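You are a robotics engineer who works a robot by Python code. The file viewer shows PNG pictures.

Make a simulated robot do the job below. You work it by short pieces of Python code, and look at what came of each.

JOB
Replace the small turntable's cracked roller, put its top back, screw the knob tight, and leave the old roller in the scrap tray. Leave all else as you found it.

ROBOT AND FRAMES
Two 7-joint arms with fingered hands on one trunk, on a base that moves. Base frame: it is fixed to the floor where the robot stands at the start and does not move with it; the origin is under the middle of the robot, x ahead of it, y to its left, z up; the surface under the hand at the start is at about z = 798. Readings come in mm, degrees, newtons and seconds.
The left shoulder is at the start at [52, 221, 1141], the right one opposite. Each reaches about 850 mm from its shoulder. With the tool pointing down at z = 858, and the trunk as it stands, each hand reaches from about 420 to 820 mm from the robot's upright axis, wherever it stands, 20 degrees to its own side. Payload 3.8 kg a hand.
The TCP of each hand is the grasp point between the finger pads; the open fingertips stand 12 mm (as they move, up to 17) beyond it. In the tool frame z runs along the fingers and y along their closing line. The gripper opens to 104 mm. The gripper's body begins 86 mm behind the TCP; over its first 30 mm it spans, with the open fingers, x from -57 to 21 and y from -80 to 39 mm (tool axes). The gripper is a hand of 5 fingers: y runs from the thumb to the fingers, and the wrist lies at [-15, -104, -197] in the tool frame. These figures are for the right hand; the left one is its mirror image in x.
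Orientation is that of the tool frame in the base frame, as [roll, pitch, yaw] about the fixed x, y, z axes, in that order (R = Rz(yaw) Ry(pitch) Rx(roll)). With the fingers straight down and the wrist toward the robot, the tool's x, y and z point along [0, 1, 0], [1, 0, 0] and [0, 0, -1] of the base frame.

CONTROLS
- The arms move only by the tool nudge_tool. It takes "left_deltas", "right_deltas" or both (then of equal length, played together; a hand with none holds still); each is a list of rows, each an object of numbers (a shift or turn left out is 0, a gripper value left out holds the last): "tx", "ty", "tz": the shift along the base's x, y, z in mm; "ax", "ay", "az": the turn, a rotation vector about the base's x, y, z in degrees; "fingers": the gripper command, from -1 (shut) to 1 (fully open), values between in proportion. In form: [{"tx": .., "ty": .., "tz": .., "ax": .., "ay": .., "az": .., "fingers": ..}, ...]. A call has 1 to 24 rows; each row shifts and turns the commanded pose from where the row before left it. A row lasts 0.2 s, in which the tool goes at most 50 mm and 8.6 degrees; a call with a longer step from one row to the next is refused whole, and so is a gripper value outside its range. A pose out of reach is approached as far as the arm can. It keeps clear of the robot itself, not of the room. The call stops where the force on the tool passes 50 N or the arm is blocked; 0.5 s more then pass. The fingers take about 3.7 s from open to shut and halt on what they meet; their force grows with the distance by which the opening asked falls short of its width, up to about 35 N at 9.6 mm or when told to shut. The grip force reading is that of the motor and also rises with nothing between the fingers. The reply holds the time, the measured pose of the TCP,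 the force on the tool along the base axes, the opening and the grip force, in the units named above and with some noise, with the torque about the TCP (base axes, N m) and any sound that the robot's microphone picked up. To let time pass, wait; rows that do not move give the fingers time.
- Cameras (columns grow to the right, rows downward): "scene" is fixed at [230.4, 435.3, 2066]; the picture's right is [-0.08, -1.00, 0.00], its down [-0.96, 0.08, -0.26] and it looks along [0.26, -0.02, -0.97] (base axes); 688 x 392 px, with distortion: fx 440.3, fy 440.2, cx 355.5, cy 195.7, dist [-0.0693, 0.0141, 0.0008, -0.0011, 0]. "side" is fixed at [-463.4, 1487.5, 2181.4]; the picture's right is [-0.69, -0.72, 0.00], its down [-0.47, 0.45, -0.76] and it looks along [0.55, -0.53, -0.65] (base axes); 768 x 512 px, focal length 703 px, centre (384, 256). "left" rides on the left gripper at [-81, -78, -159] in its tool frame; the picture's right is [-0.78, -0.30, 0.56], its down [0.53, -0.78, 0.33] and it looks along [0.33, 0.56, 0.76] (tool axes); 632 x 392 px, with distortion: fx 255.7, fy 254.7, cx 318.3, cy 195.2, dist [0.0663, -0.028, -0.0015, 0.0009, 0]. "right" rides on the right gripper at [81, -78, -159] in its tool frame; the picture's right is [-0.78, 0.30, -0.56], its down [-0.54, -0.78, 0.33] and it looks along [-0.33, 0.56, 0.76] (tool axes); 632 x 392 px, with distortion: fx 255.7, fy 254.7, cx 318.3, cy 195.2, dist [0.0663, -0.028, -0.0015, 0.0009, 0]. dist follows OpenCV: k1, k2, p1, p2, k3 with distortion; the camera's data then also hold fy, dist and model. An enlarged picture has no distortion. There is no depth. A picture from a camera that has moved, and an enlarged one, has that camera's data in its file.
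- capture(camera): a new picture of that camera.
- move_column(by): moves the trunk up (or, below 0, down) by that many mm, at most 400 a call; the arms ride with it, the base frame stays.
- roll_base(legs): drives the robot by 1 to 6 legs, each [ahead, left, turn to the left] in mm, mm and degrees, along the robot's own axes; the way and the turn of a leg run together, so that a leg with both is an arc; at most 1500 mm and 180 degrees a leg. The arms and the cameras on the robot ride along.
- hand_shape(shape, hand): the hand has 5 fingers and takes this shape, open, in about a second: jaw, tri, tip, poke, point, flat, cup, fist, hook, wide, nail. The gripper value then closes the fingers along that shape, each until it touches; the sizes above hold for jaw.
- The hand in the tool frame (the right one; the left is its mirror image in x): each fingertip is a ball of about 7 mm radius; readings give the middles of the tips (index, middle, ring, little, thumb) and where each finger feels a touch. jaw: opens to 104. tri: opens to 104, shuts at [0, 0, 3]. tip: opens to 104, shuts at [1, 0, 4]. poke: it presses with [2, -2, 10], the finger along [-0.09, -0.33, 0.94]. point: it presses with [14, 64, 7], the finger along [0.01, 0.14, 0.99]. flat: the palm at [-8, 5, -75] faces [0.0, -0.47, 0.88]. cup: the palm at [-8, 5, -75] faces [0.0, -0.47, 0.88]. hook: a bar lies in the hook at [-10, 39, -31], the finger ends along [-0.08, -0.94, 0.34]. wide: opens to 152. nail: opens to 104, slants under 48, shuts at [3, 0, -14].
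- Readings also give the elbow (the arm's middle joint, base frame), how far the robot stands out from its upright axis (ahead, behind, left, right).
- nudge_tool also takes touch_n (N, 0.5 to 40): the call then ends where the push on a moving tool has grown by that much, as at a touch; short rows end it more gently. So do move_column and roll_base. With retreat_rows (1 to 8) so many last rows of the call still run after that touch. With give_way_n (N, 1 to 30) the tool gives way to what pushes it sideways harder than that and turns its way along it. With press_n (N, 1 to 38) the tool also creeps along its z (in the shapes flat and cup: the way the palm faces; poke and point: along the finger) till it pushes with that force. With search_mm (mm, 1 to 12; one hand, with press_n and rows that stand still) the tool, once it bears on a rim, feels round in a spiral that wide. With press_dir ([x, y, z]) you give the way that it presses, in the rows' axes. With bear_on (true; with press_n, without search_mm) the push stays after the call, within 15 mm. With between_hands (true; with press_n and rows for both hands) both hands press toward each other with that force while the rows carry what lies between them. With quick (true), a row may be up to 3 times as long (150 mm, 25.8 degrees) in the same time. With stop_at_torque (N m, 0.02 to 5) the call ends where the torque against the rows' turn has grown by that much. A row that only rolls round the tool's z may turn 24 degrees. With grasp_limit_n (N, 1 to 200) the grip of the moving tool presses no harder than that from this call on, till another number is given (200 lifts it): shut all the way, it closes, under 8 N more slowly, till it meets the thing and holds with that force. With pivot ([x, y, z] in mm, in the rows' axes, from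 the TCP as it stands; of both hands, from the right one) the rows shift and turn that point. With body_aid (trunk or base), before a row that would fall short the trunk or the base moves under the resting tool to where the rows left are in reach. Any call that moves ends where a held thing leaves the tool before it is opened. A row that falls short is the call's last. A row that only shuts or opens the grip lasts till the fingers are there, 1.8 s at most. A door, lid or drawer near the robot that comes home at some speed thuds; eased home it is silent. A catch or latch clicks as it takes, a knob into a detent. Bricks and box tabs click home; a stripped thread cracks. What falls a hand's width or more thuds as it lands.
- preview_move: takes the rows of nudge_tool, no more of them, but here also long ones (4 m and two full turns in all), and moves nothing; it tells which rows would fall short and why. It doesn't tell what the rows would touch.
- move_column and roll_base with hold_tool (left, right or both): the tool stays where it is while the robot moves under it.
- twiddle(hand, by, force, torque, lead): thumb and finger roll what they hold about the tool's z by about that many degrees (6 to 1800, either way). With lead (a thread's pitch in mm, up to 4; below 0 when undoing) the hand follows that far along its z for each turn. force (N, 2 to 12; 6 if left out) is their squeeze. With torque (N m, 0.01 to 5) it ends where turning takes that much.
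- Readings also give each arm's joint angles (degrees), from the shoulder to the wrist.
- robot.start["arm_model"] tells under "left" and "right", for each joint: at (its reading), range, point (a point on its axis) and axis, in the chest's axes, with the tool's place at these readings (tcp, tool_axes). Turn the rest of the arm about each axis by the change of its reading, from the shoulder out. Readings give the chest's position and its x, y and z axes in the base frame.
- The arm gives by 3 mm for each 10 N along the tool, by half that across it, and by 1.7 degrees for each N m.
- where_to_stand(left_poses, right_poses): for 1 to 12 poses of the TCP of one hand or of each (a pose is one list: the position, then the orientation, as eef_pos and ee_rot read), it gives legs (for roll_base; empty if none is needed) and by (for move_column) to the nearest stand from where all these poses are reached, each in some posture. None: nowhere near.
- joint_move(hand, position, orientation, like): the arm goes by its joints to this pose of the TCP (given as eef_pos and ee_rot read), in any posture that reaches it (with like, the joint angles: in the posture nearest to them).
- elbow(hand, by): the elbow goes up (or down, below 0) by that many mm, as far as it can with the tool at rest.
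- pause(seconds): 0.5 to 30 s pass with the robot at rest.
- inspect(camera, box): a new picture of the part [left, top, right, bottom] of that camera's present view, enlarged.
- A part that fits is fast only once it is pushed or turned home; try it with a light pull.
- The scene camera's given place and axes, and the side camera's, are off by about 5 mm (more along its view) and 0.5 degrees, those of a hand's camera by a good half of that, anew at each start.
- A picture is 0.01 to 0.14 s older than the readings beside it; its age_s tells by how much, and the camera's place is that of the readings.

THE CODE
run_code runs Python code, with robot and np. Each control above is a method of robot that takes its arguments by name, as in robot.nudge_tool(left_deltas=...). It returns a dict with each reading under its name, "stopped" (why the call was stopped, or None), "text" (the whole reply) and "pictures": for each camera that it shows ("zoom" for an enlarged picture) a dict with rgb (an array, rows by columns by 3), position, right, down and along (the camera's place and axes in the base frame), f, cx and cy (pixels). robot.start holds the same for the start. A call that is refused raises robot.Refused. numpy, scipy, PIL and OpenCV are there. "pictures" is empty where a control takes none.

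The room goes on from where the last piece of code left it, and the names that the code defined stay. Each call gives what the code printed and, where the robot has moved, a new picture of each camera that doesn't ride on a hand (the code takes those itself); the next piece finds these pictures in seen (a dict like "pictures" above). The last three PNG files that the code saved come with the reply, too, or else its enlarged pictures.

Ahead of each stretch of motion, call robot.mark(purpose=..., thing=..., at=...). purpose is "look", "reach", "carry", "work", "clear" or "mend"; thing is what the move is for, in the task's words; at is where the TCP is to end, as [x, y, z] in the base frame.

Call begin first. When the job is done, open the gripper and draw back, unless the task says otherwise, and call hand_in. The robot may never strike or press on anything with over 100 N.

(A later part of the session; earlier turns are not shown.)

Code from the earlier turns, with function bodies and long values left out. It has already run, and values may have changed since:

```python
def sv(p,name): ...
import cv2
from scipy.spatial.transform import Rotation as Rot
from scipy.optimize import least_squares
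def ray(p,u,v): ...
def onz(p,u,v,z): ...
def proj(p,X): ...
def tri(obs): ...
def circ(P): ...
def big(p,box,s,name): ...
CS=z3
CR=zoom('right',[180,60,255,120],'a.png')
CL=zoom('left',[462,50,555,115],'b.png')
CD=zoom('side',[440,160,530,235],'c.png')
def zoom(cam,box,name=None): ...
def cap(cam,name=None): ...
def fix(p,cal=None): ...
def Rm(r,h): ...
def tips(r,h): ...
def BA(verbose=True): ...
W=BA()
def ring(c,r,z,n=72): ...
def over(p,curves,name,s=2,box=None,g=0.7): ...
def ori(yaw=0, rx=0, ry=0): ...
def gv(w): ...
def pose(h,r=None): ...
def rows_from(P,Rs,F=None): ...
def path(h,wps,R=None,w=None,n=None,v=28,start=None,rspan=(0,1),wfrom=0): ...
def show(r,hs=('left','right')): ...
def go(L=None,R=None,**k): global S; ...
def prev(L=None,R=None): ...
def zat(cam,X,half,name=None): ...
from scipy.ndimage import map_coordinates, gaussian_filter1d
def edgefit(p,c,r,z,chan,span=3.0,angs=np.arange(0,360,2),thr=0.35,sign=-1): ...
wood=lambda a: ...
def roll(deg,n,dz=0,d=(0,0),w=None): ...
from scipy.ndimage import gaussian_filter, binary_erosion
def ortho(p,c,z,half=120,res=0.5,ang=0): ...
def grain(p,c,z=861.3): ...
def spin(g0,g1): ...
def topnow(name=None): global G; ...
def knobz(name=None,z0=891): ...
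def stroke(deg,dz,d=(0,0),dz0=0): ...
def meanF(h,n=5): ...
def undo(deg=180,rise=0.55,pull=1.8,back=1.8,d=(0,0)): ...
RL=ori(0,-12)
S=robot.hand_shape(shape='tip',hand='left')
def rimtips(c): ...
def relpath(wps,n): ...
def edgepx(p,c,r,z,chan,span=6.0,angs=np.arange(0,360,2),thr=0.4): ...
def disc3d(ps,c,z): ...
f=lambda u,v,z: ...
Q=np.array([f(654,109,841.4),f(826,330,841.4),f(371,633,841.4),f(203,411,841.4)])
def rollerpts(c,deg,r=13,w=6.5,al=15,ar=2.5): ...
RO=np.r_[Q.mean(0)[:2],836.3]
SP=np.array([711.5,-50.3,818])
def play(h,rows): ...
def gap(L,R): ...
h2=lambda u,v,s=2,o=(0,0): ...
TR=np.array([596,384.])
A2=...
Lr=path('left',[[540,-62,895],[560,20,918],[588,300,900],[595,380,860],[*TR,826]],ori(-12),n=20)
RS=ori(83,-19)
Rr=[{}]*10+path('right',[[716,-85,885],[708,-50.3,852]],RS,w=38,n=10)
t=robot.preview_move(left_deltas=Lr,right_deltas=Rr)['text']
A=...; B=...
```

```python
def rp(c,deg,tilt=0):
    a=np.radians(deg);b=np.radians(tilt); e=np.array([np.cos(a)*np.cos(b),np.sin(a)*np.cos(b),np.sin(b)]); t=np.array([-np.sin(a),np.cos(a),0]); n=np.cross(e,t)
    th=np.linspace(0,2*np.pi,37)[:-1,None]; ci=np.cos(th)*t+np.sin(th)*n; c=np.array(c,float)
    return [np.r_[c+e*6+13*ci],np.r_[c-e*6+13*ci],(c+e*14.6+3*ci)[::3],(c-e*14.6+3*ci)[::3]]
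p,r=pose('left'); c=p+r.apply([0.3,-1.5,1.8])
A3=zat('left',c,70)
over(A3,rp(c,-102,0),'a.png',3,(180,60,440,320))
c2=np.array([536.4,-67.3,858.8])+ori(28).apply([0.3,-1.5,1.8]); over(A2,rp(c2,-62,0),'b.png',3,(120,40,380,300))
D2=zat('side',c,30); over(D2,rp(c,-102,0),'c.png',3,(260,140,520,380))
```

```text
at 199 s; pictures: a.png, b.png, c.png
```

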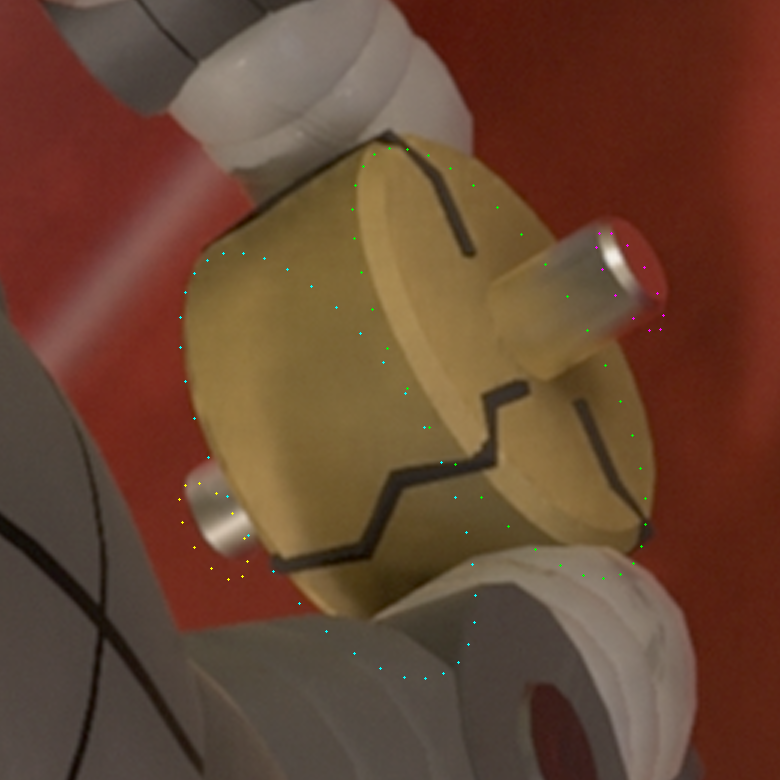

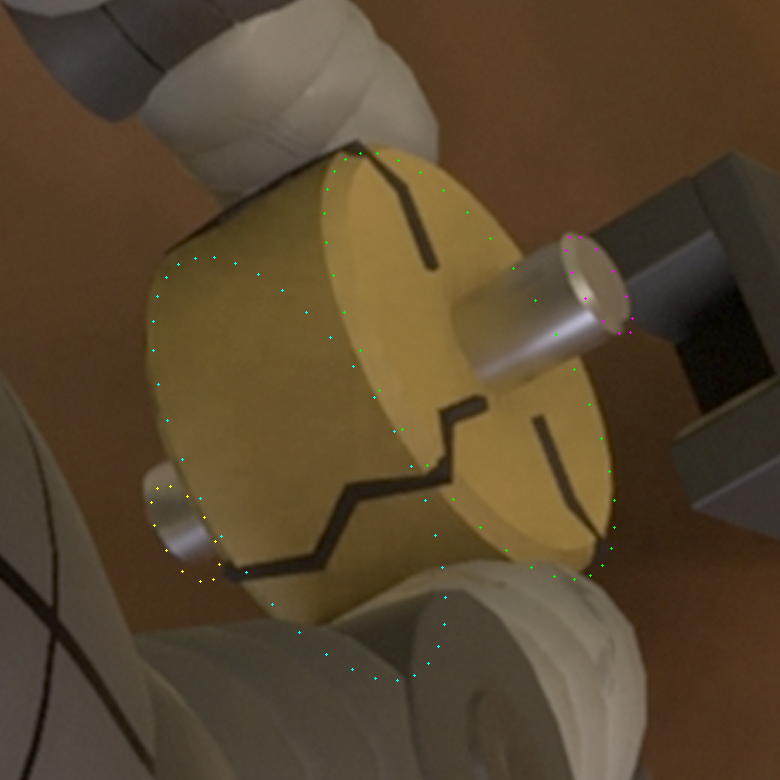

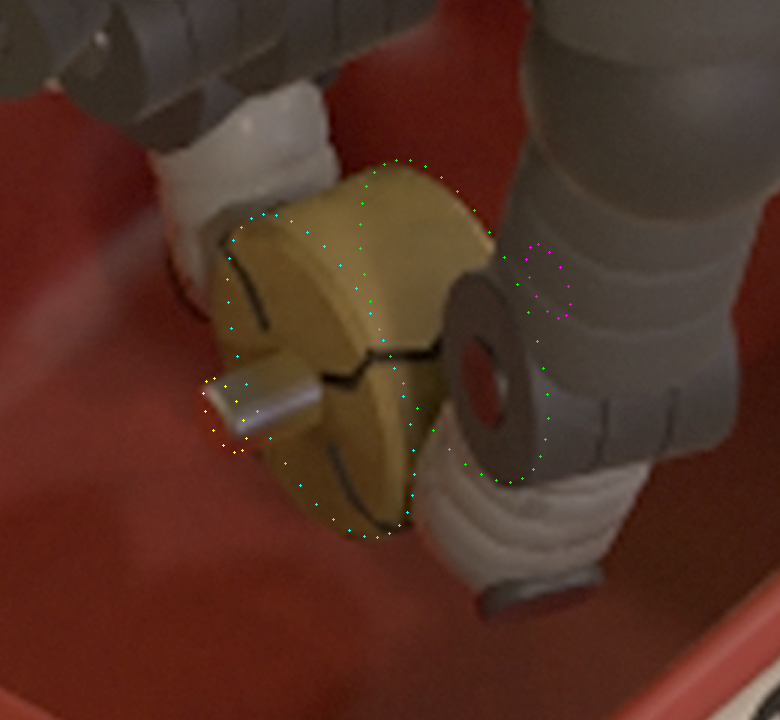

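```python
go(L=[dict(tz=-2.5)]*5,touch_n=2.0)
robot.mark(purpose='clear',thing='cracked roller',at=[446,381,835])
go(L=[dict(fingers=gv(31))],grasp_limit_n=200)
TP=np.array([445.6,266.0])
go(L=path('left',[[594,384,862],[530,383,872],[447,TP[1]+116,835]],RL,w=80,n=12,wfrom=4,rspan=(0.15,1))); print(S['left_fingertips'])
D=zat('side',[*TR,815],50,'a.png')
def rollfit(ps,c,deg,tilt=0,free=(0,1,2,3),pts=(),span=(2.5,1.5,0.9),mask=None,prior=None):
    x=np.array([*c,deg,tilt],float); free=list(free); th=np.linspace(0,2*np.pi,121)[:-1,None]; x00=x.copy()
    def model(x):
        a,b=np.radians(x[3:5]); e=np.array([np.cos(a)*np.cos(b),np.sin(a)*np.cos(b),np.sin(b)]); t=np.array([-np.sin(a),np.cos(a),0]); n=np.cross(e,t); ci=np.cos(th)*t+np.sin(th)*n
        return np.concatenate([x[:3]+e*s+r*ci for s,r in((7,12),(6,13),(-6,13),(-7,12))]),e
    for sp in span:
        ob=[]
        for j,p in enumerate(ps):
            q=p if p.get('fixed') else fix(p); im=np.log(gaussian_filter(np.asarray(p['rgb']).astype(float)[...,2],0.7)+15); k=q['f']/((x[:3]-q['position'])@q['along'])
            Hh=cv2.convexHull(proj(q,model(x)[0]).astype(np.float32))[:,0].astype(float); cen=Hh.mean(0); Hc=np.r_[Hh,Hh[:1]]; s=np.r_[0,np.cumsum(np.linalg.norm(np.diff(Hc,axis=0),axis=1))]; E_=[];Gs=[]
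            for si in np.linspace(0,s[-1],70,endpoint=False):
                i=np.searchsorted(s,si,side='right')-1; tg=(Hc[i+1]-Hc[i])/(s[i+1]-s[i]); u=Hc[i]+tg*(si-s[i]); n=np.array([tg[1],-tg[0]]); n*=np.sign(n@(u-cen))
                if mask and mask[j] and any(b[0]<u[0]<b[2] and b[1]<u[1]<b[3] for b in mask[j]): continue
                dd=np.arange(-sp*k,sp*k,0.25); L_=u+dd[:,None]*n; g=-gaussian_filter1d(map_coordinates(im,[L_[:,1],L_[:,0]],order=1),3,order=1,mode='nearest'); m=np.argmax(g); E_.append(L_[m]);Gs.append(g[m])
            Gs=np.array(Gs); ob.append((q,np.array(E_)[Gs>0.3*np.percentile(Gs,70)],k))
        def res(y):
            z=x.copy();z[free]=y;M,e=model(z);o=[]
            for q,E_,k in ob:
                U=proj(q,M); Hh=U[cv2.convexHull(U.astype(np.float32),returnPoints=False)[:,0]]; tg=np.roll(Hh,-1,0)-Hh; n=np.c_[tg[:,1],-tg[:,0]]; n/=np.linalg.norm(n,axis=1)[:,None]+1e-12; n*=np.sign(((Hh-Hh.mean(0))*n).sum(1))[:,None]
                o+=list((E_@n.T-(Hh*n).sum(1)).max(1)/k)
            for p,u,v,s_ in pts:
                q=p if p.get('fixed') else fix(p); k=q['f']/((z[:3]-q['position'])@q['along']); o+=list((proj(q,z[:3]+e*s_)[0]-[u,v])/k)*5
            if prior is not None: o+=list((z-x00)/np.array(prior)*0.3)
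            return np.array(o)
        s_=least_squares(res,x[free],loss='cauchy' if sp<2 else 'soft_l1',f_scale=0.25,diff_step=None); x[free]=s_.x
    print('roller',x,'res',np.median(np.abs(s_.fun)).round(3),len(s_.fun)); return x
x=rollfit([CS,CR,CL,CD],SP,-7); rollfit([CS,CD],SP,-7); rollfit([CR,CL],SP,-7)
xb=rollfit([B],[713.2,-48.5,x[2]],-7,free=(0,1,3)); over(B,rp(xb[:3],*xb[3:]),'b.png',3,(200,80,460,310))
```

```text
t 201.0 stopped: stopped in row 5 (left hand): the force on the tool changed by as much as was asked; the commanded pose now lies on the row's line, as far along as the tool got
left [597.8 383.5 819. ] [-179.8   -0.1   78.2] [-0.3  0.2 -0.3] [ 0.    0.   -0.04] 18.8 6.4
  > left_touch: [[0.9, 11.1, 3.1], -, -, -, [0.0, -13.2, 3.1]]
  > left joints allow a turn about the tool's z of: [70.0, -140.0]
  > stopped in row 5 (left hand): the force on the tool changed by as much as was asked; the commanded pose now lies on the row's line, as far along as the tool got
t 202.5 stopped: None
left [597.9 383.5 818.6] [-179.8   -0.1   78.2] [-0.2 -0.2  0. ] [ 0.01 -0.01 -0.02] 30.2 0.0
  > left_mean force: [-0.15, -0.18, 0.23]
  > right_mean force: [0.07, 0.03, 0.07]
  > left joints allow a turn about the tool's z of: [70.0, -140.0]
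t 205.4 stopped: None
left [445.8 382.9 835.1] [179.5  12.1  89.8] [ 0.5  0.8 -1.1] [ 0.01 -0.02  0.  ] 82.9 0.0
  > left joints allow a turn about the tool's z of: [0.0, -150.0]
[[0.5, 46.3, 3.9], [9.1, -4.3, -46.9], [24.6, -7.0, -56.0], [36.3, -7.7, -61.8], [-0.1, -48.4, 2.9]]
roller [711.64 -49.7  818.5   -6.19   0.  ] res 0.182 263
roller [711.58 -49.83 818.45  -6.38   0.  ] res 0.188 129
roller [711.96 -49.67 818.18  -5.53   0.  ] res 0.178 134
roller [714.16 -48.11 818.5   -5.15   0.  ] res 0.158 69
at 205 s; pictures: scene, side, a.png, b.png
```

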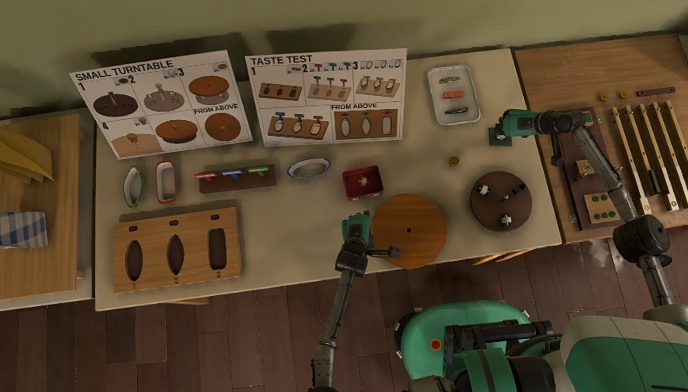

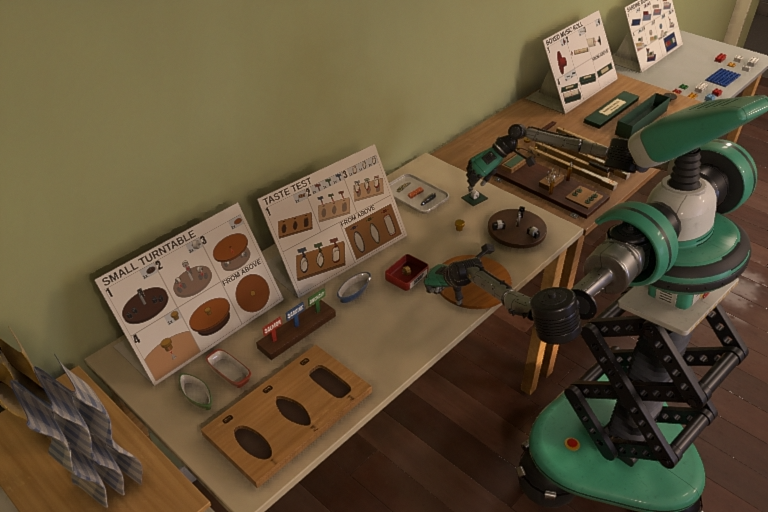

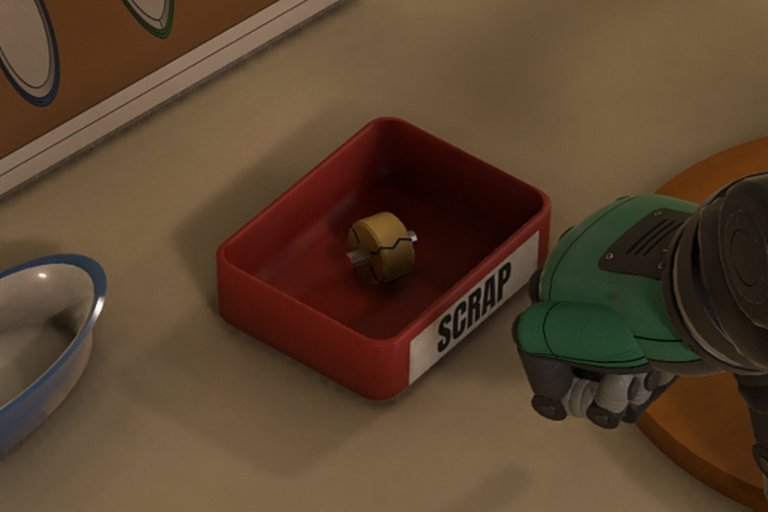

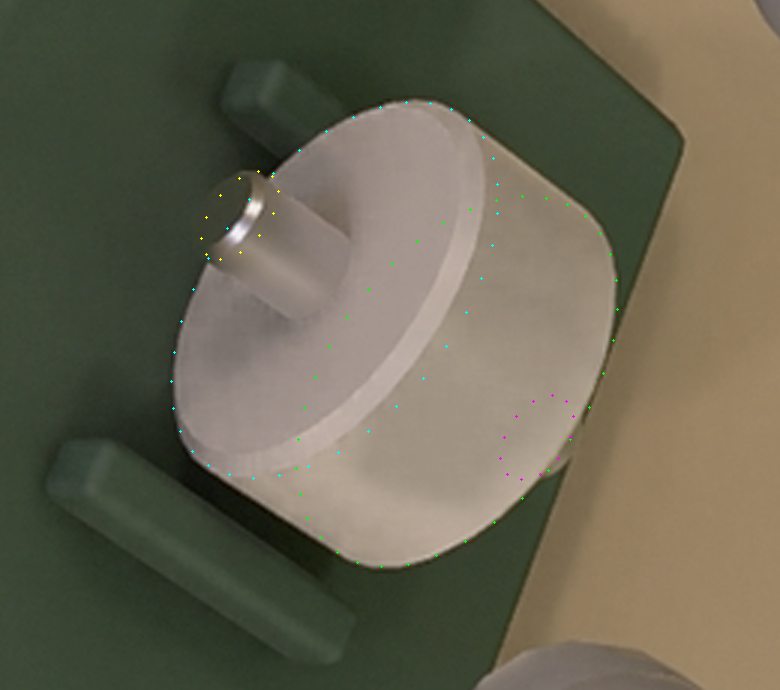

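```python
x=rollfit([CS,CR,CL,CD],SP,-7,free=(0,1,2,3,4))
xb=rollfit([B],[713.7,-48.3,x[2]],-6,free=(0,1,3,4),pts=[(B,*h2(225,211,3,(200,80)),-15)]); over(B,rp(xb[:3],*xb[3:]),'b.png',3,(200,80,460,310))
over(CS,rp(x[:3],*x[3:]),'a.png',4,(220,120,400,270)); over(CL,rp(x[:3],*x[3:]),'c.png',4,(200,70,400,250))
```

```text
roller [711.56 -49.7  818.57  -5.7    3.08] res 0.16 266
roller [714.06 -48.15 818.57  -5.13   3.07] res 0.091 78
at 205 s; pictures: b.png, a.png, c.png
```

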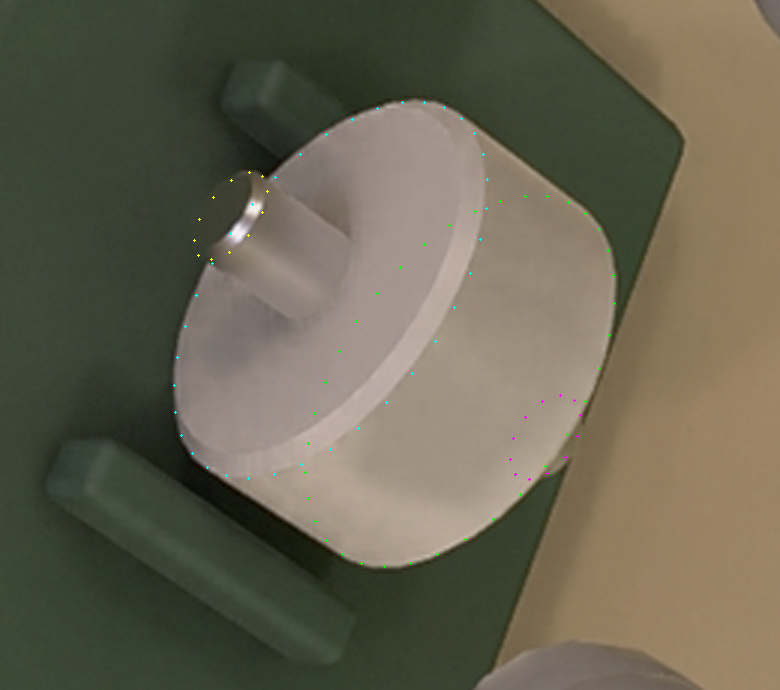

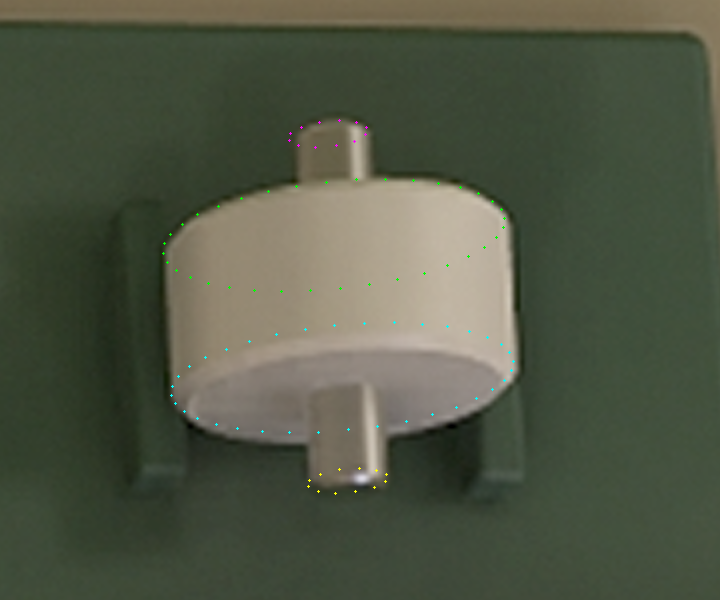

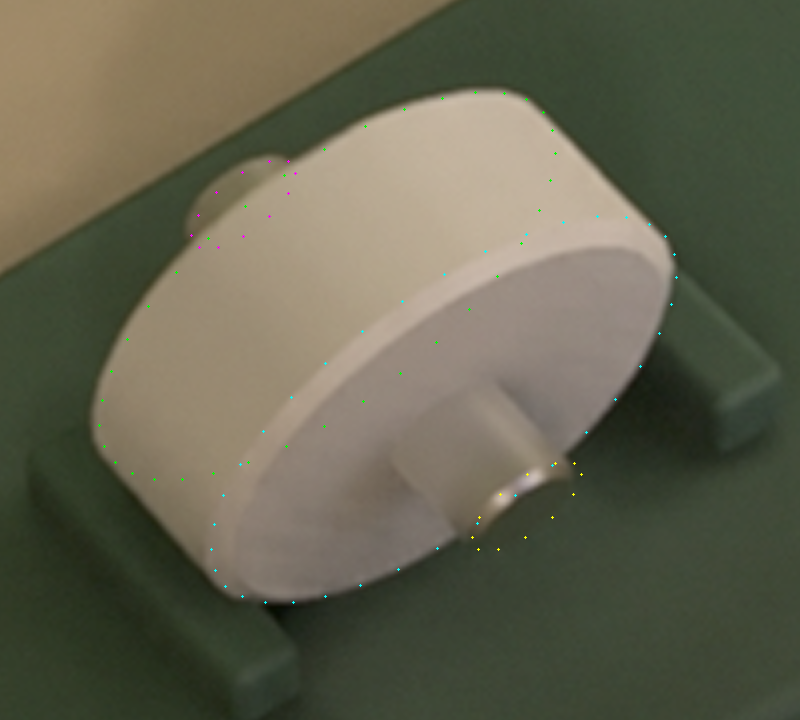

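```python
SPW=x.copy(); T=tips(S,'right')[[0,4]]
def ball(p,X,r=7):
    q=fix(p); d=X-q['position']; d/=np.linalg.norm(d); a=np.cross(d,[0,0,1.]); a/=np.linalg.norm(a); b=np.cross(d,a); th=np.linspace(0,2*np.pi,25)[:,None]; return X+r*(np.cos(th)*a+np.sin(th)*b)
D=zat('side',T.mean(0),32); over(D,[ball(D,T[0]),ball(D,T[1],8)],'a.png',3,(230,120,540,400))
G=zat('scene',T.mean(0),30); over(G,[ball(G,T[0]),ball(G,T[1],8)],'b.png',3,(190,80,500,320))
Bf=cap('right','c.png')
```

```text
at 205 s; pictures: a.png, b.png, c.png
```

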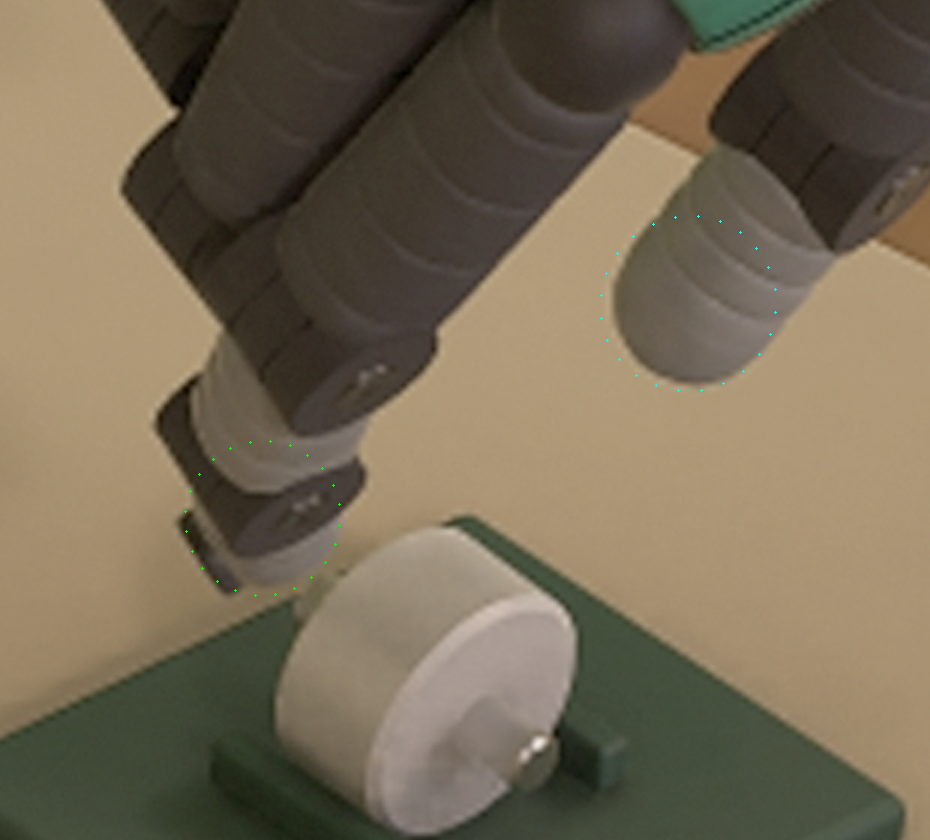

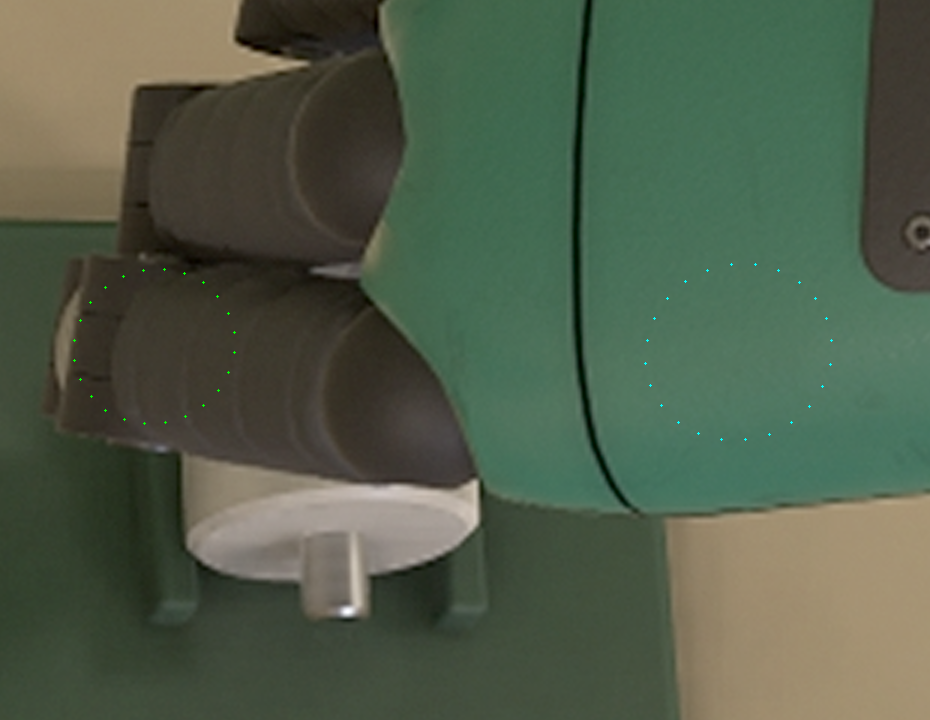

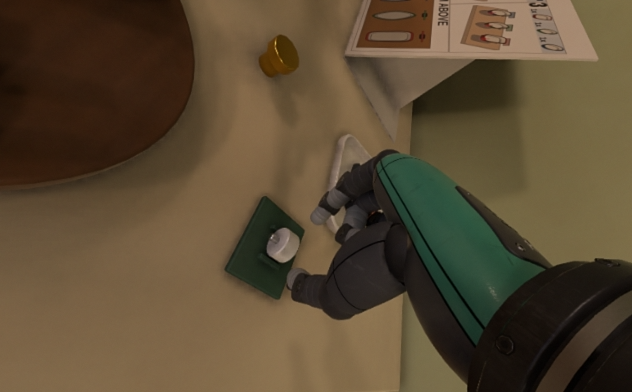

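```python
B_pre=B; S_pre=S
RS=ori(84.3,-19)
tg=np.array([712.7,-48.8,818.8])-RS.apply([-0.2,-1,3.3]); print(tg)
robot.mark(purpose='reach',thing='spare roller',at=list(tg))
rows=path('right',[tg+[-0.5,0,14],tg],RS,w=34,n=5); t=robot.preview_move(right_deltas=rows)['text']; print(t.split('\n')[0])
if t.startswith('every'):
    go(R=rows); T=tips(S,'right')[[0,4]]; print(T,T.mean(0))
    B=zat('right',SP,70); xb=rollfit([B],[713.7,-48.3,818.57],-5.5,3,free=(0,1,3,4)); over(B,rp(xb[:3],*xb[3:])+[ball(B,T[0]),ball(B,T[1],7.6)],'b.png',2)
    D=zat('side',T.mean(0),32); over(D,[ball(D,T[0]),ball(D,T[1],7.6)],'a.png',3,(230,120,540,400))
```

```text
[711.54 -47.68 821.86]
every row is in reach
t 206.9 stopped: None
right [711.5 -49.  822. ] [-179.8   19.1  174.4] [0.4 0.7 0.4] [0.02 0.01 0.02] 32.6 0.1
  > right joints allow a turn about the tool's z of: [140.0, 0.0]
[[714.6  -24.9  818.67]
 [710.31 -74.52 819.16]] [712.45 -49.71 818.91]
roller [712.62 -48.69 818.57  -4.26   2.75] res 0.076 60
at 207 s; pictures: scene, side, b.png, a.png
```

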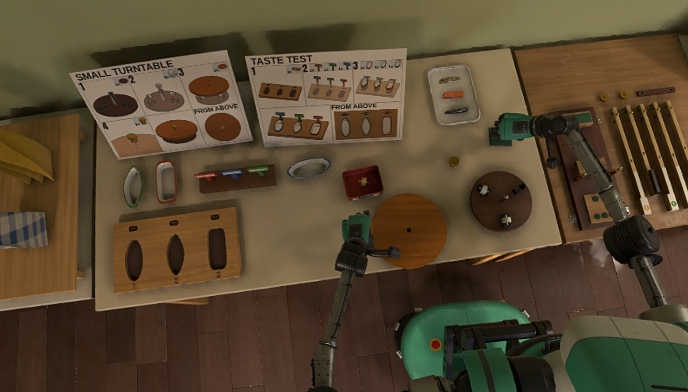

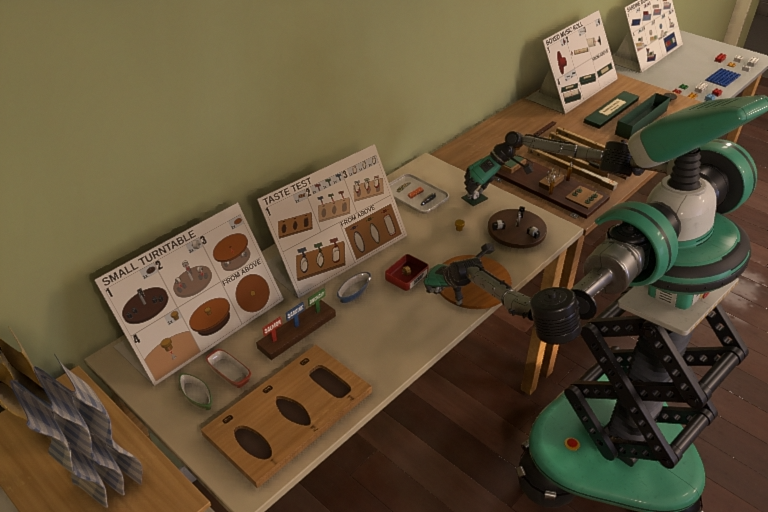

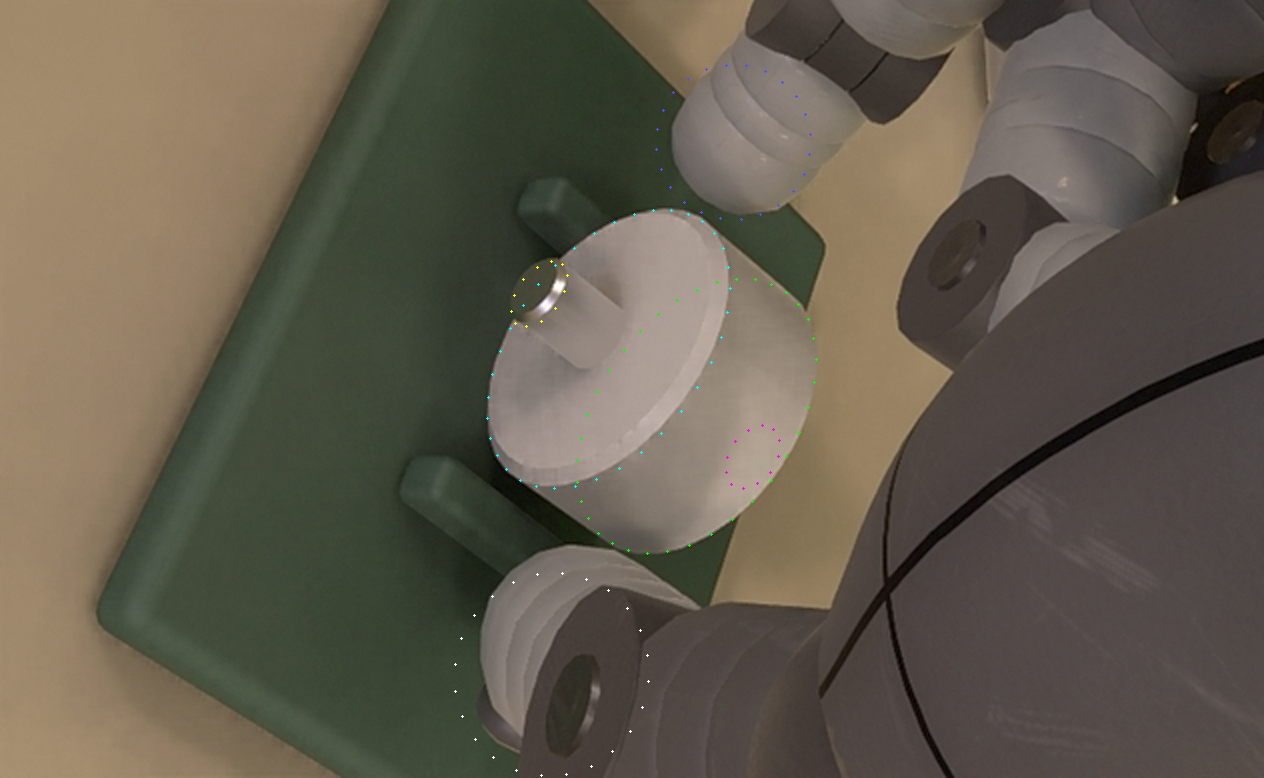

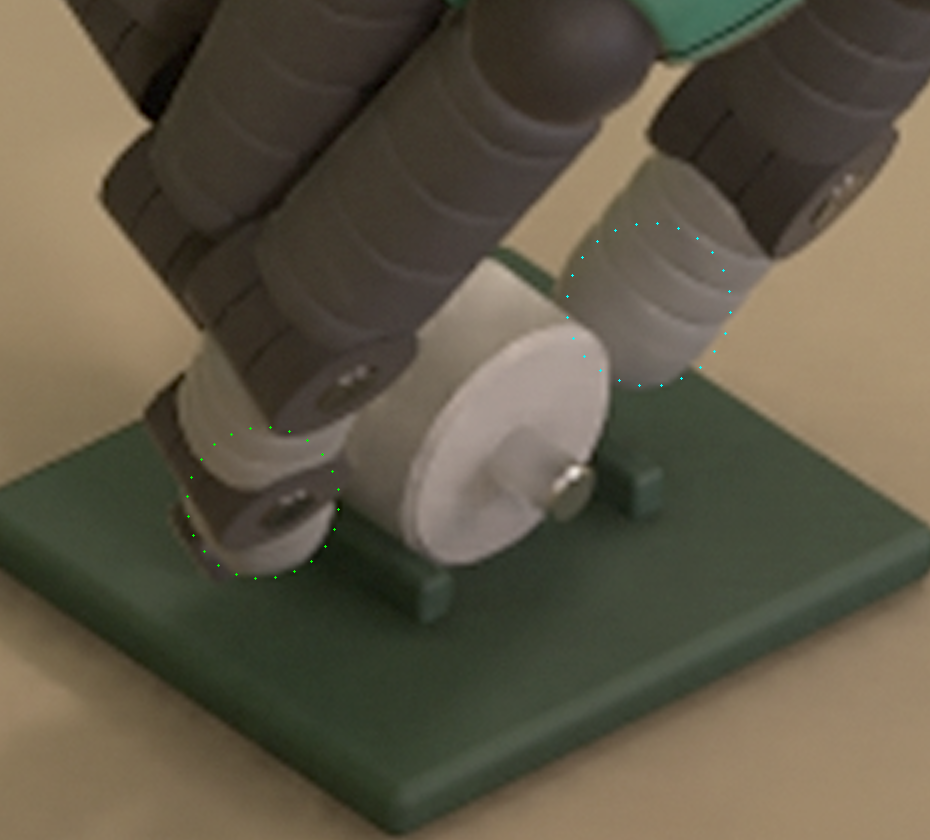

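```python
go(R=[dict(fingers=-1),{}],grasp_limit_n=6); T=tips(S,'right')[[0,4]]; print(T,T.mean(0))
B=zoom('right',[240,160,380,247]); D=zat('side',T.mean(0),32); G=zat('scene',T.mean(0),30)
xb=rollfit([B],[712.6,-48.7,818.57],-5.5,3,free=(0,1,3,4)); over(B,rp(xb[:3],*xb[3:]),'b.png',2)
xw=rollfit([D,G],SPW[:3],-5.5,3,free=(0,1,2,3,4)); over(D,rp(xw[:3],*xw[3:]),'a.png',3,(230,120,540,400)); over(G,rp(xw[:3],*xw[3:]),'c.png',3,(190,80,500,320))
```

```text
t 208.4 stopped: None
right [711.5 -49.2 821.9] [-179.8   19.1  174.4] [ 0.2 -0.7 -1. ] [-0.02 -0.02 -0.01] 16.8 5.8
  > left_mean force: [-0.04, 0.3, -0.2]
  > right_mean force: [0.01, 0.01, -0.07]
  > right_touch: [[-0.3, 12.2, 5.1], -, -, -, [-1.5, -12.6, 2.8]]
  > right joints allow a turn about the tool's z of: [140.0, 0.0]
[[715.5  -32.83 817.16]
 [710.85 -67.33 818.97]] [713.17 -50.08 818.06]
roller [713.   -47.44 818.57  -5.84   3.36] res 0.047 32
roller [712.31 -50.19 816.91  -1.44  10.46] res 0.277 82
at 208 s; pictures: scene, side, b.png, a.png, c.png
```

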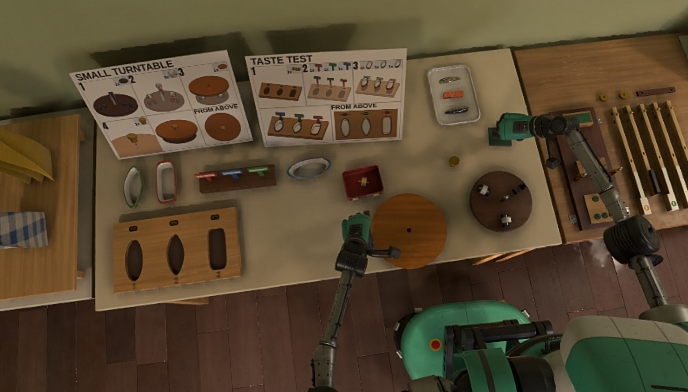

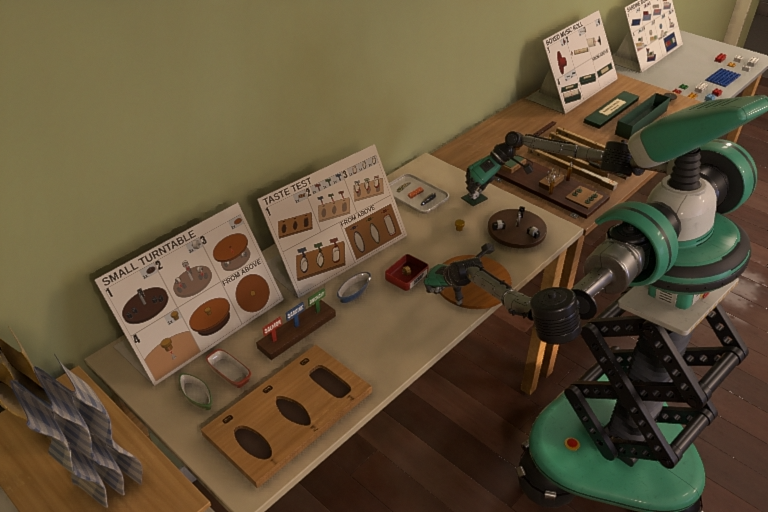

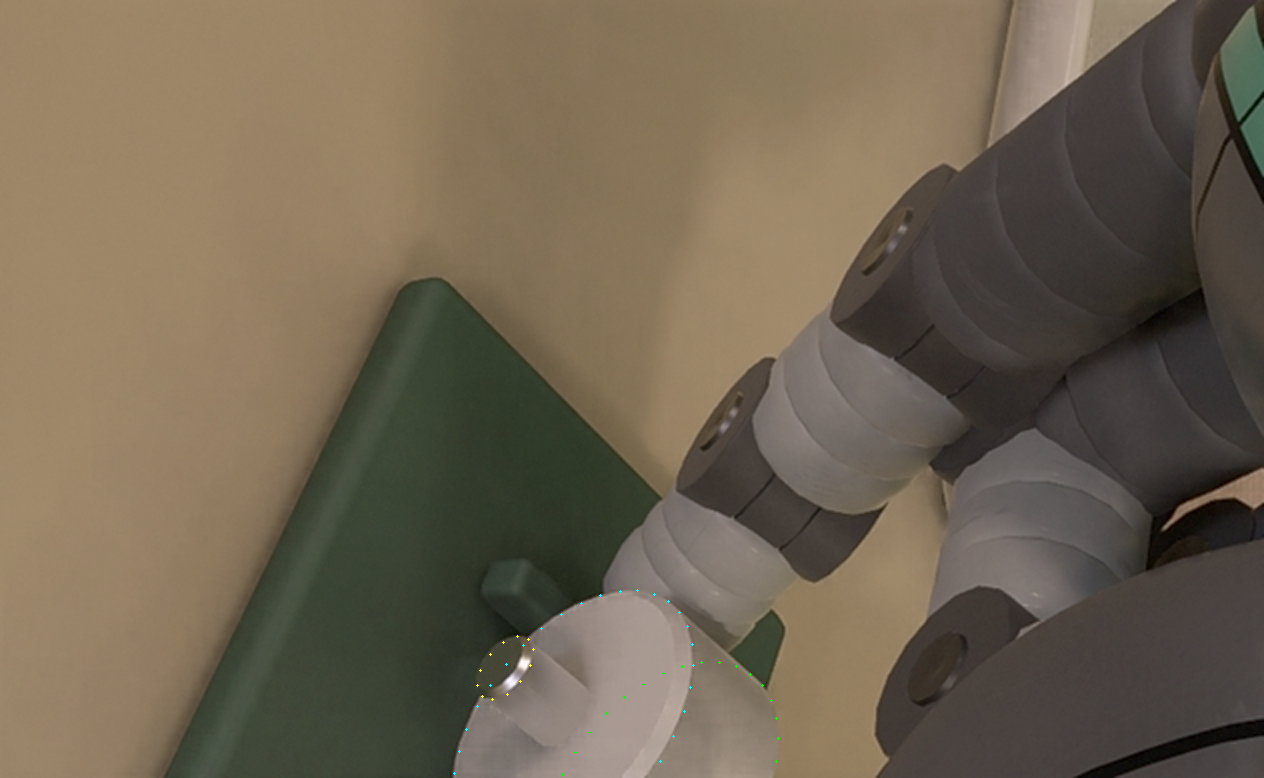

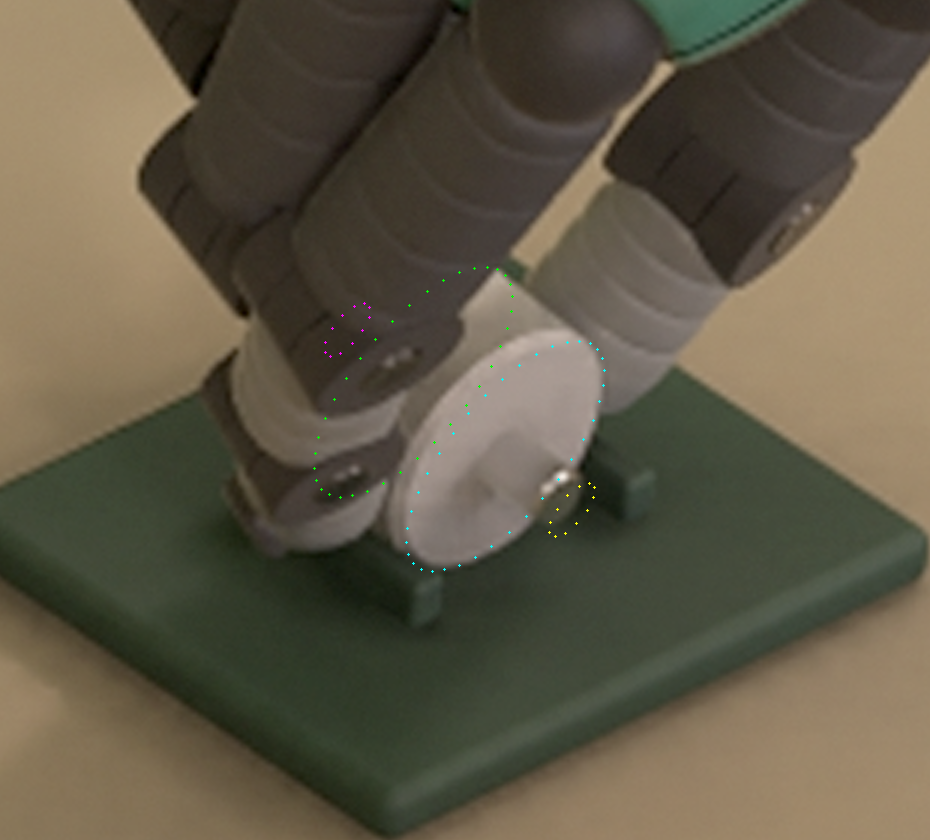

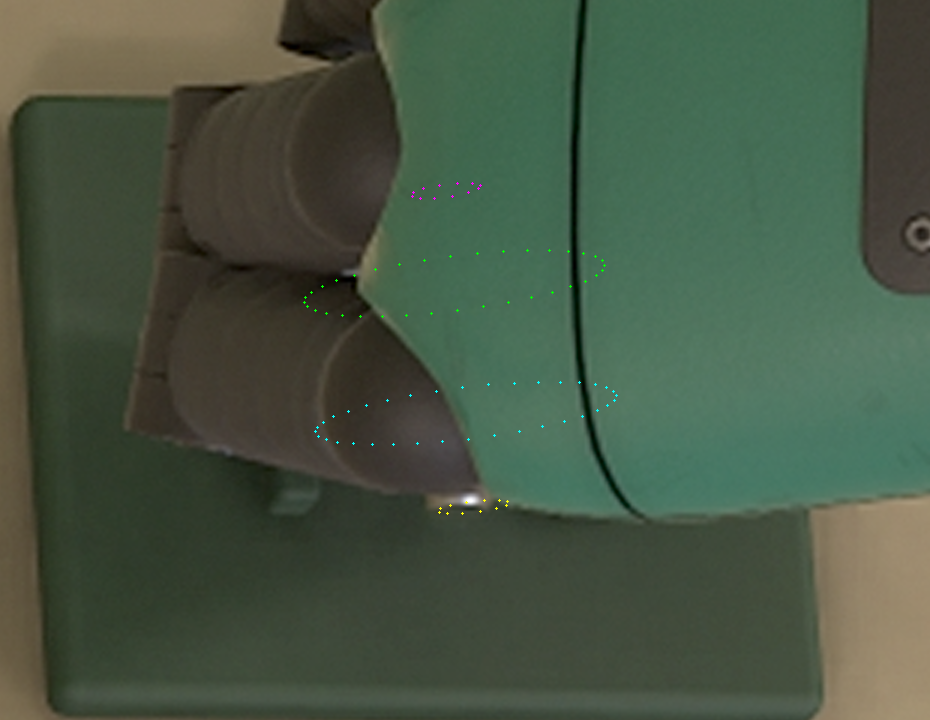

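```python
def evec(deg,tilt):
    a,b=np.radians([deg,tilt]); return np.array([np.cos(a)*np.cos(b),np.sin(a)*np.cos(b),np.sin(b)])
def eang(e): return np.degrees(np.arctan2(e[1],e[0])),np.degrees(np.arcsin(e[2]))
def frame(deg,tilt): return Rot.from_euler('z',deg,degrees=True)*Rot.from_euler('y',-tilt,degrees=True)
RBOX=[235,200,375,287]
B_g=zoom('right',RBOX); xb=rollfit([B_g],xb[:3],*xb[3:],free=(0,1,3,4))
p,r=pose('right'); ct=r.inv().apply(xb[:3]-p); et=r.inv().apply(evec(*xb[3:])); print(ct,et)
RF=frame(-62,0)*frame(*xb[3:]).inv()*r
tg=np.array([535.6,-68.5,860])-RF.apply(ct); print(tg)
robot.mark(purpose='carry',thing='spare roller',at=[tg[0],tg[1],tg[2]-23.7])
rows=path('right',[p+[-0.5,0,22],p+[-35,-3,55],tg+[40,0,18],tg],RF,n=13,rspan=(0.12,0.95)); t=robot.preview_move(right_deltas=rows)['text']; print(t.split('\n')[0])
if t.startswith('every'):
    go(R=rows); p,r=pose('right')
    B=zoom('right',RBOX); xb=rollfit([B],p+r.apply(ct),*eang(r.apply(et)),free=(0,1,3,4)); print(p+r.apply(ct),eang(r.apply(et))); over(B,rp(xb[:3],*xb[3:])+[Q],'b.png',2)
    D=zat('side',RO+[0,0,12],32); over(D,rp(xb[:3],*xb[3:])+[Q],'a.png',3,(230,120,540,400))
    G=zat('scene',RO+[0,0,12],30); over(G,rp(xb[:3],*xb[3:])+[Q],'c.png',3,(190,80,500,320))
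```

```text
roller [712.98 -47.59 818.57  -4.96   3.52] res 0.076 48
[-0.15  1.76  3.57] [-0.96  0.01  0.27]
[533.54 -68.32 863.41]
every row is in reach
t 211.7 stopped: None
right [533.1 -67.4 865. ] [-179.7   15.5  117.1] [1.1 0.4 0. ] [-0.01 -0.03  0.  ] 17.5 6.2
  > right_touch: [[0.1, 12.0, 5.3], -, -, -, [-0.3, -13.2, 3.2]]
  > right joints allow a turn about the tool's z of: [60.0, -190.0]
roller [533.96 -67.57 861.59 -61.09   1.22] res 0.026 41
[535.15 -67.59 861.59] (np.float64(-62.28997301388505), np.float64(-0.07757613405637963))
at 212 s; pictures: scene, side, b.png, a.png, c.png
```

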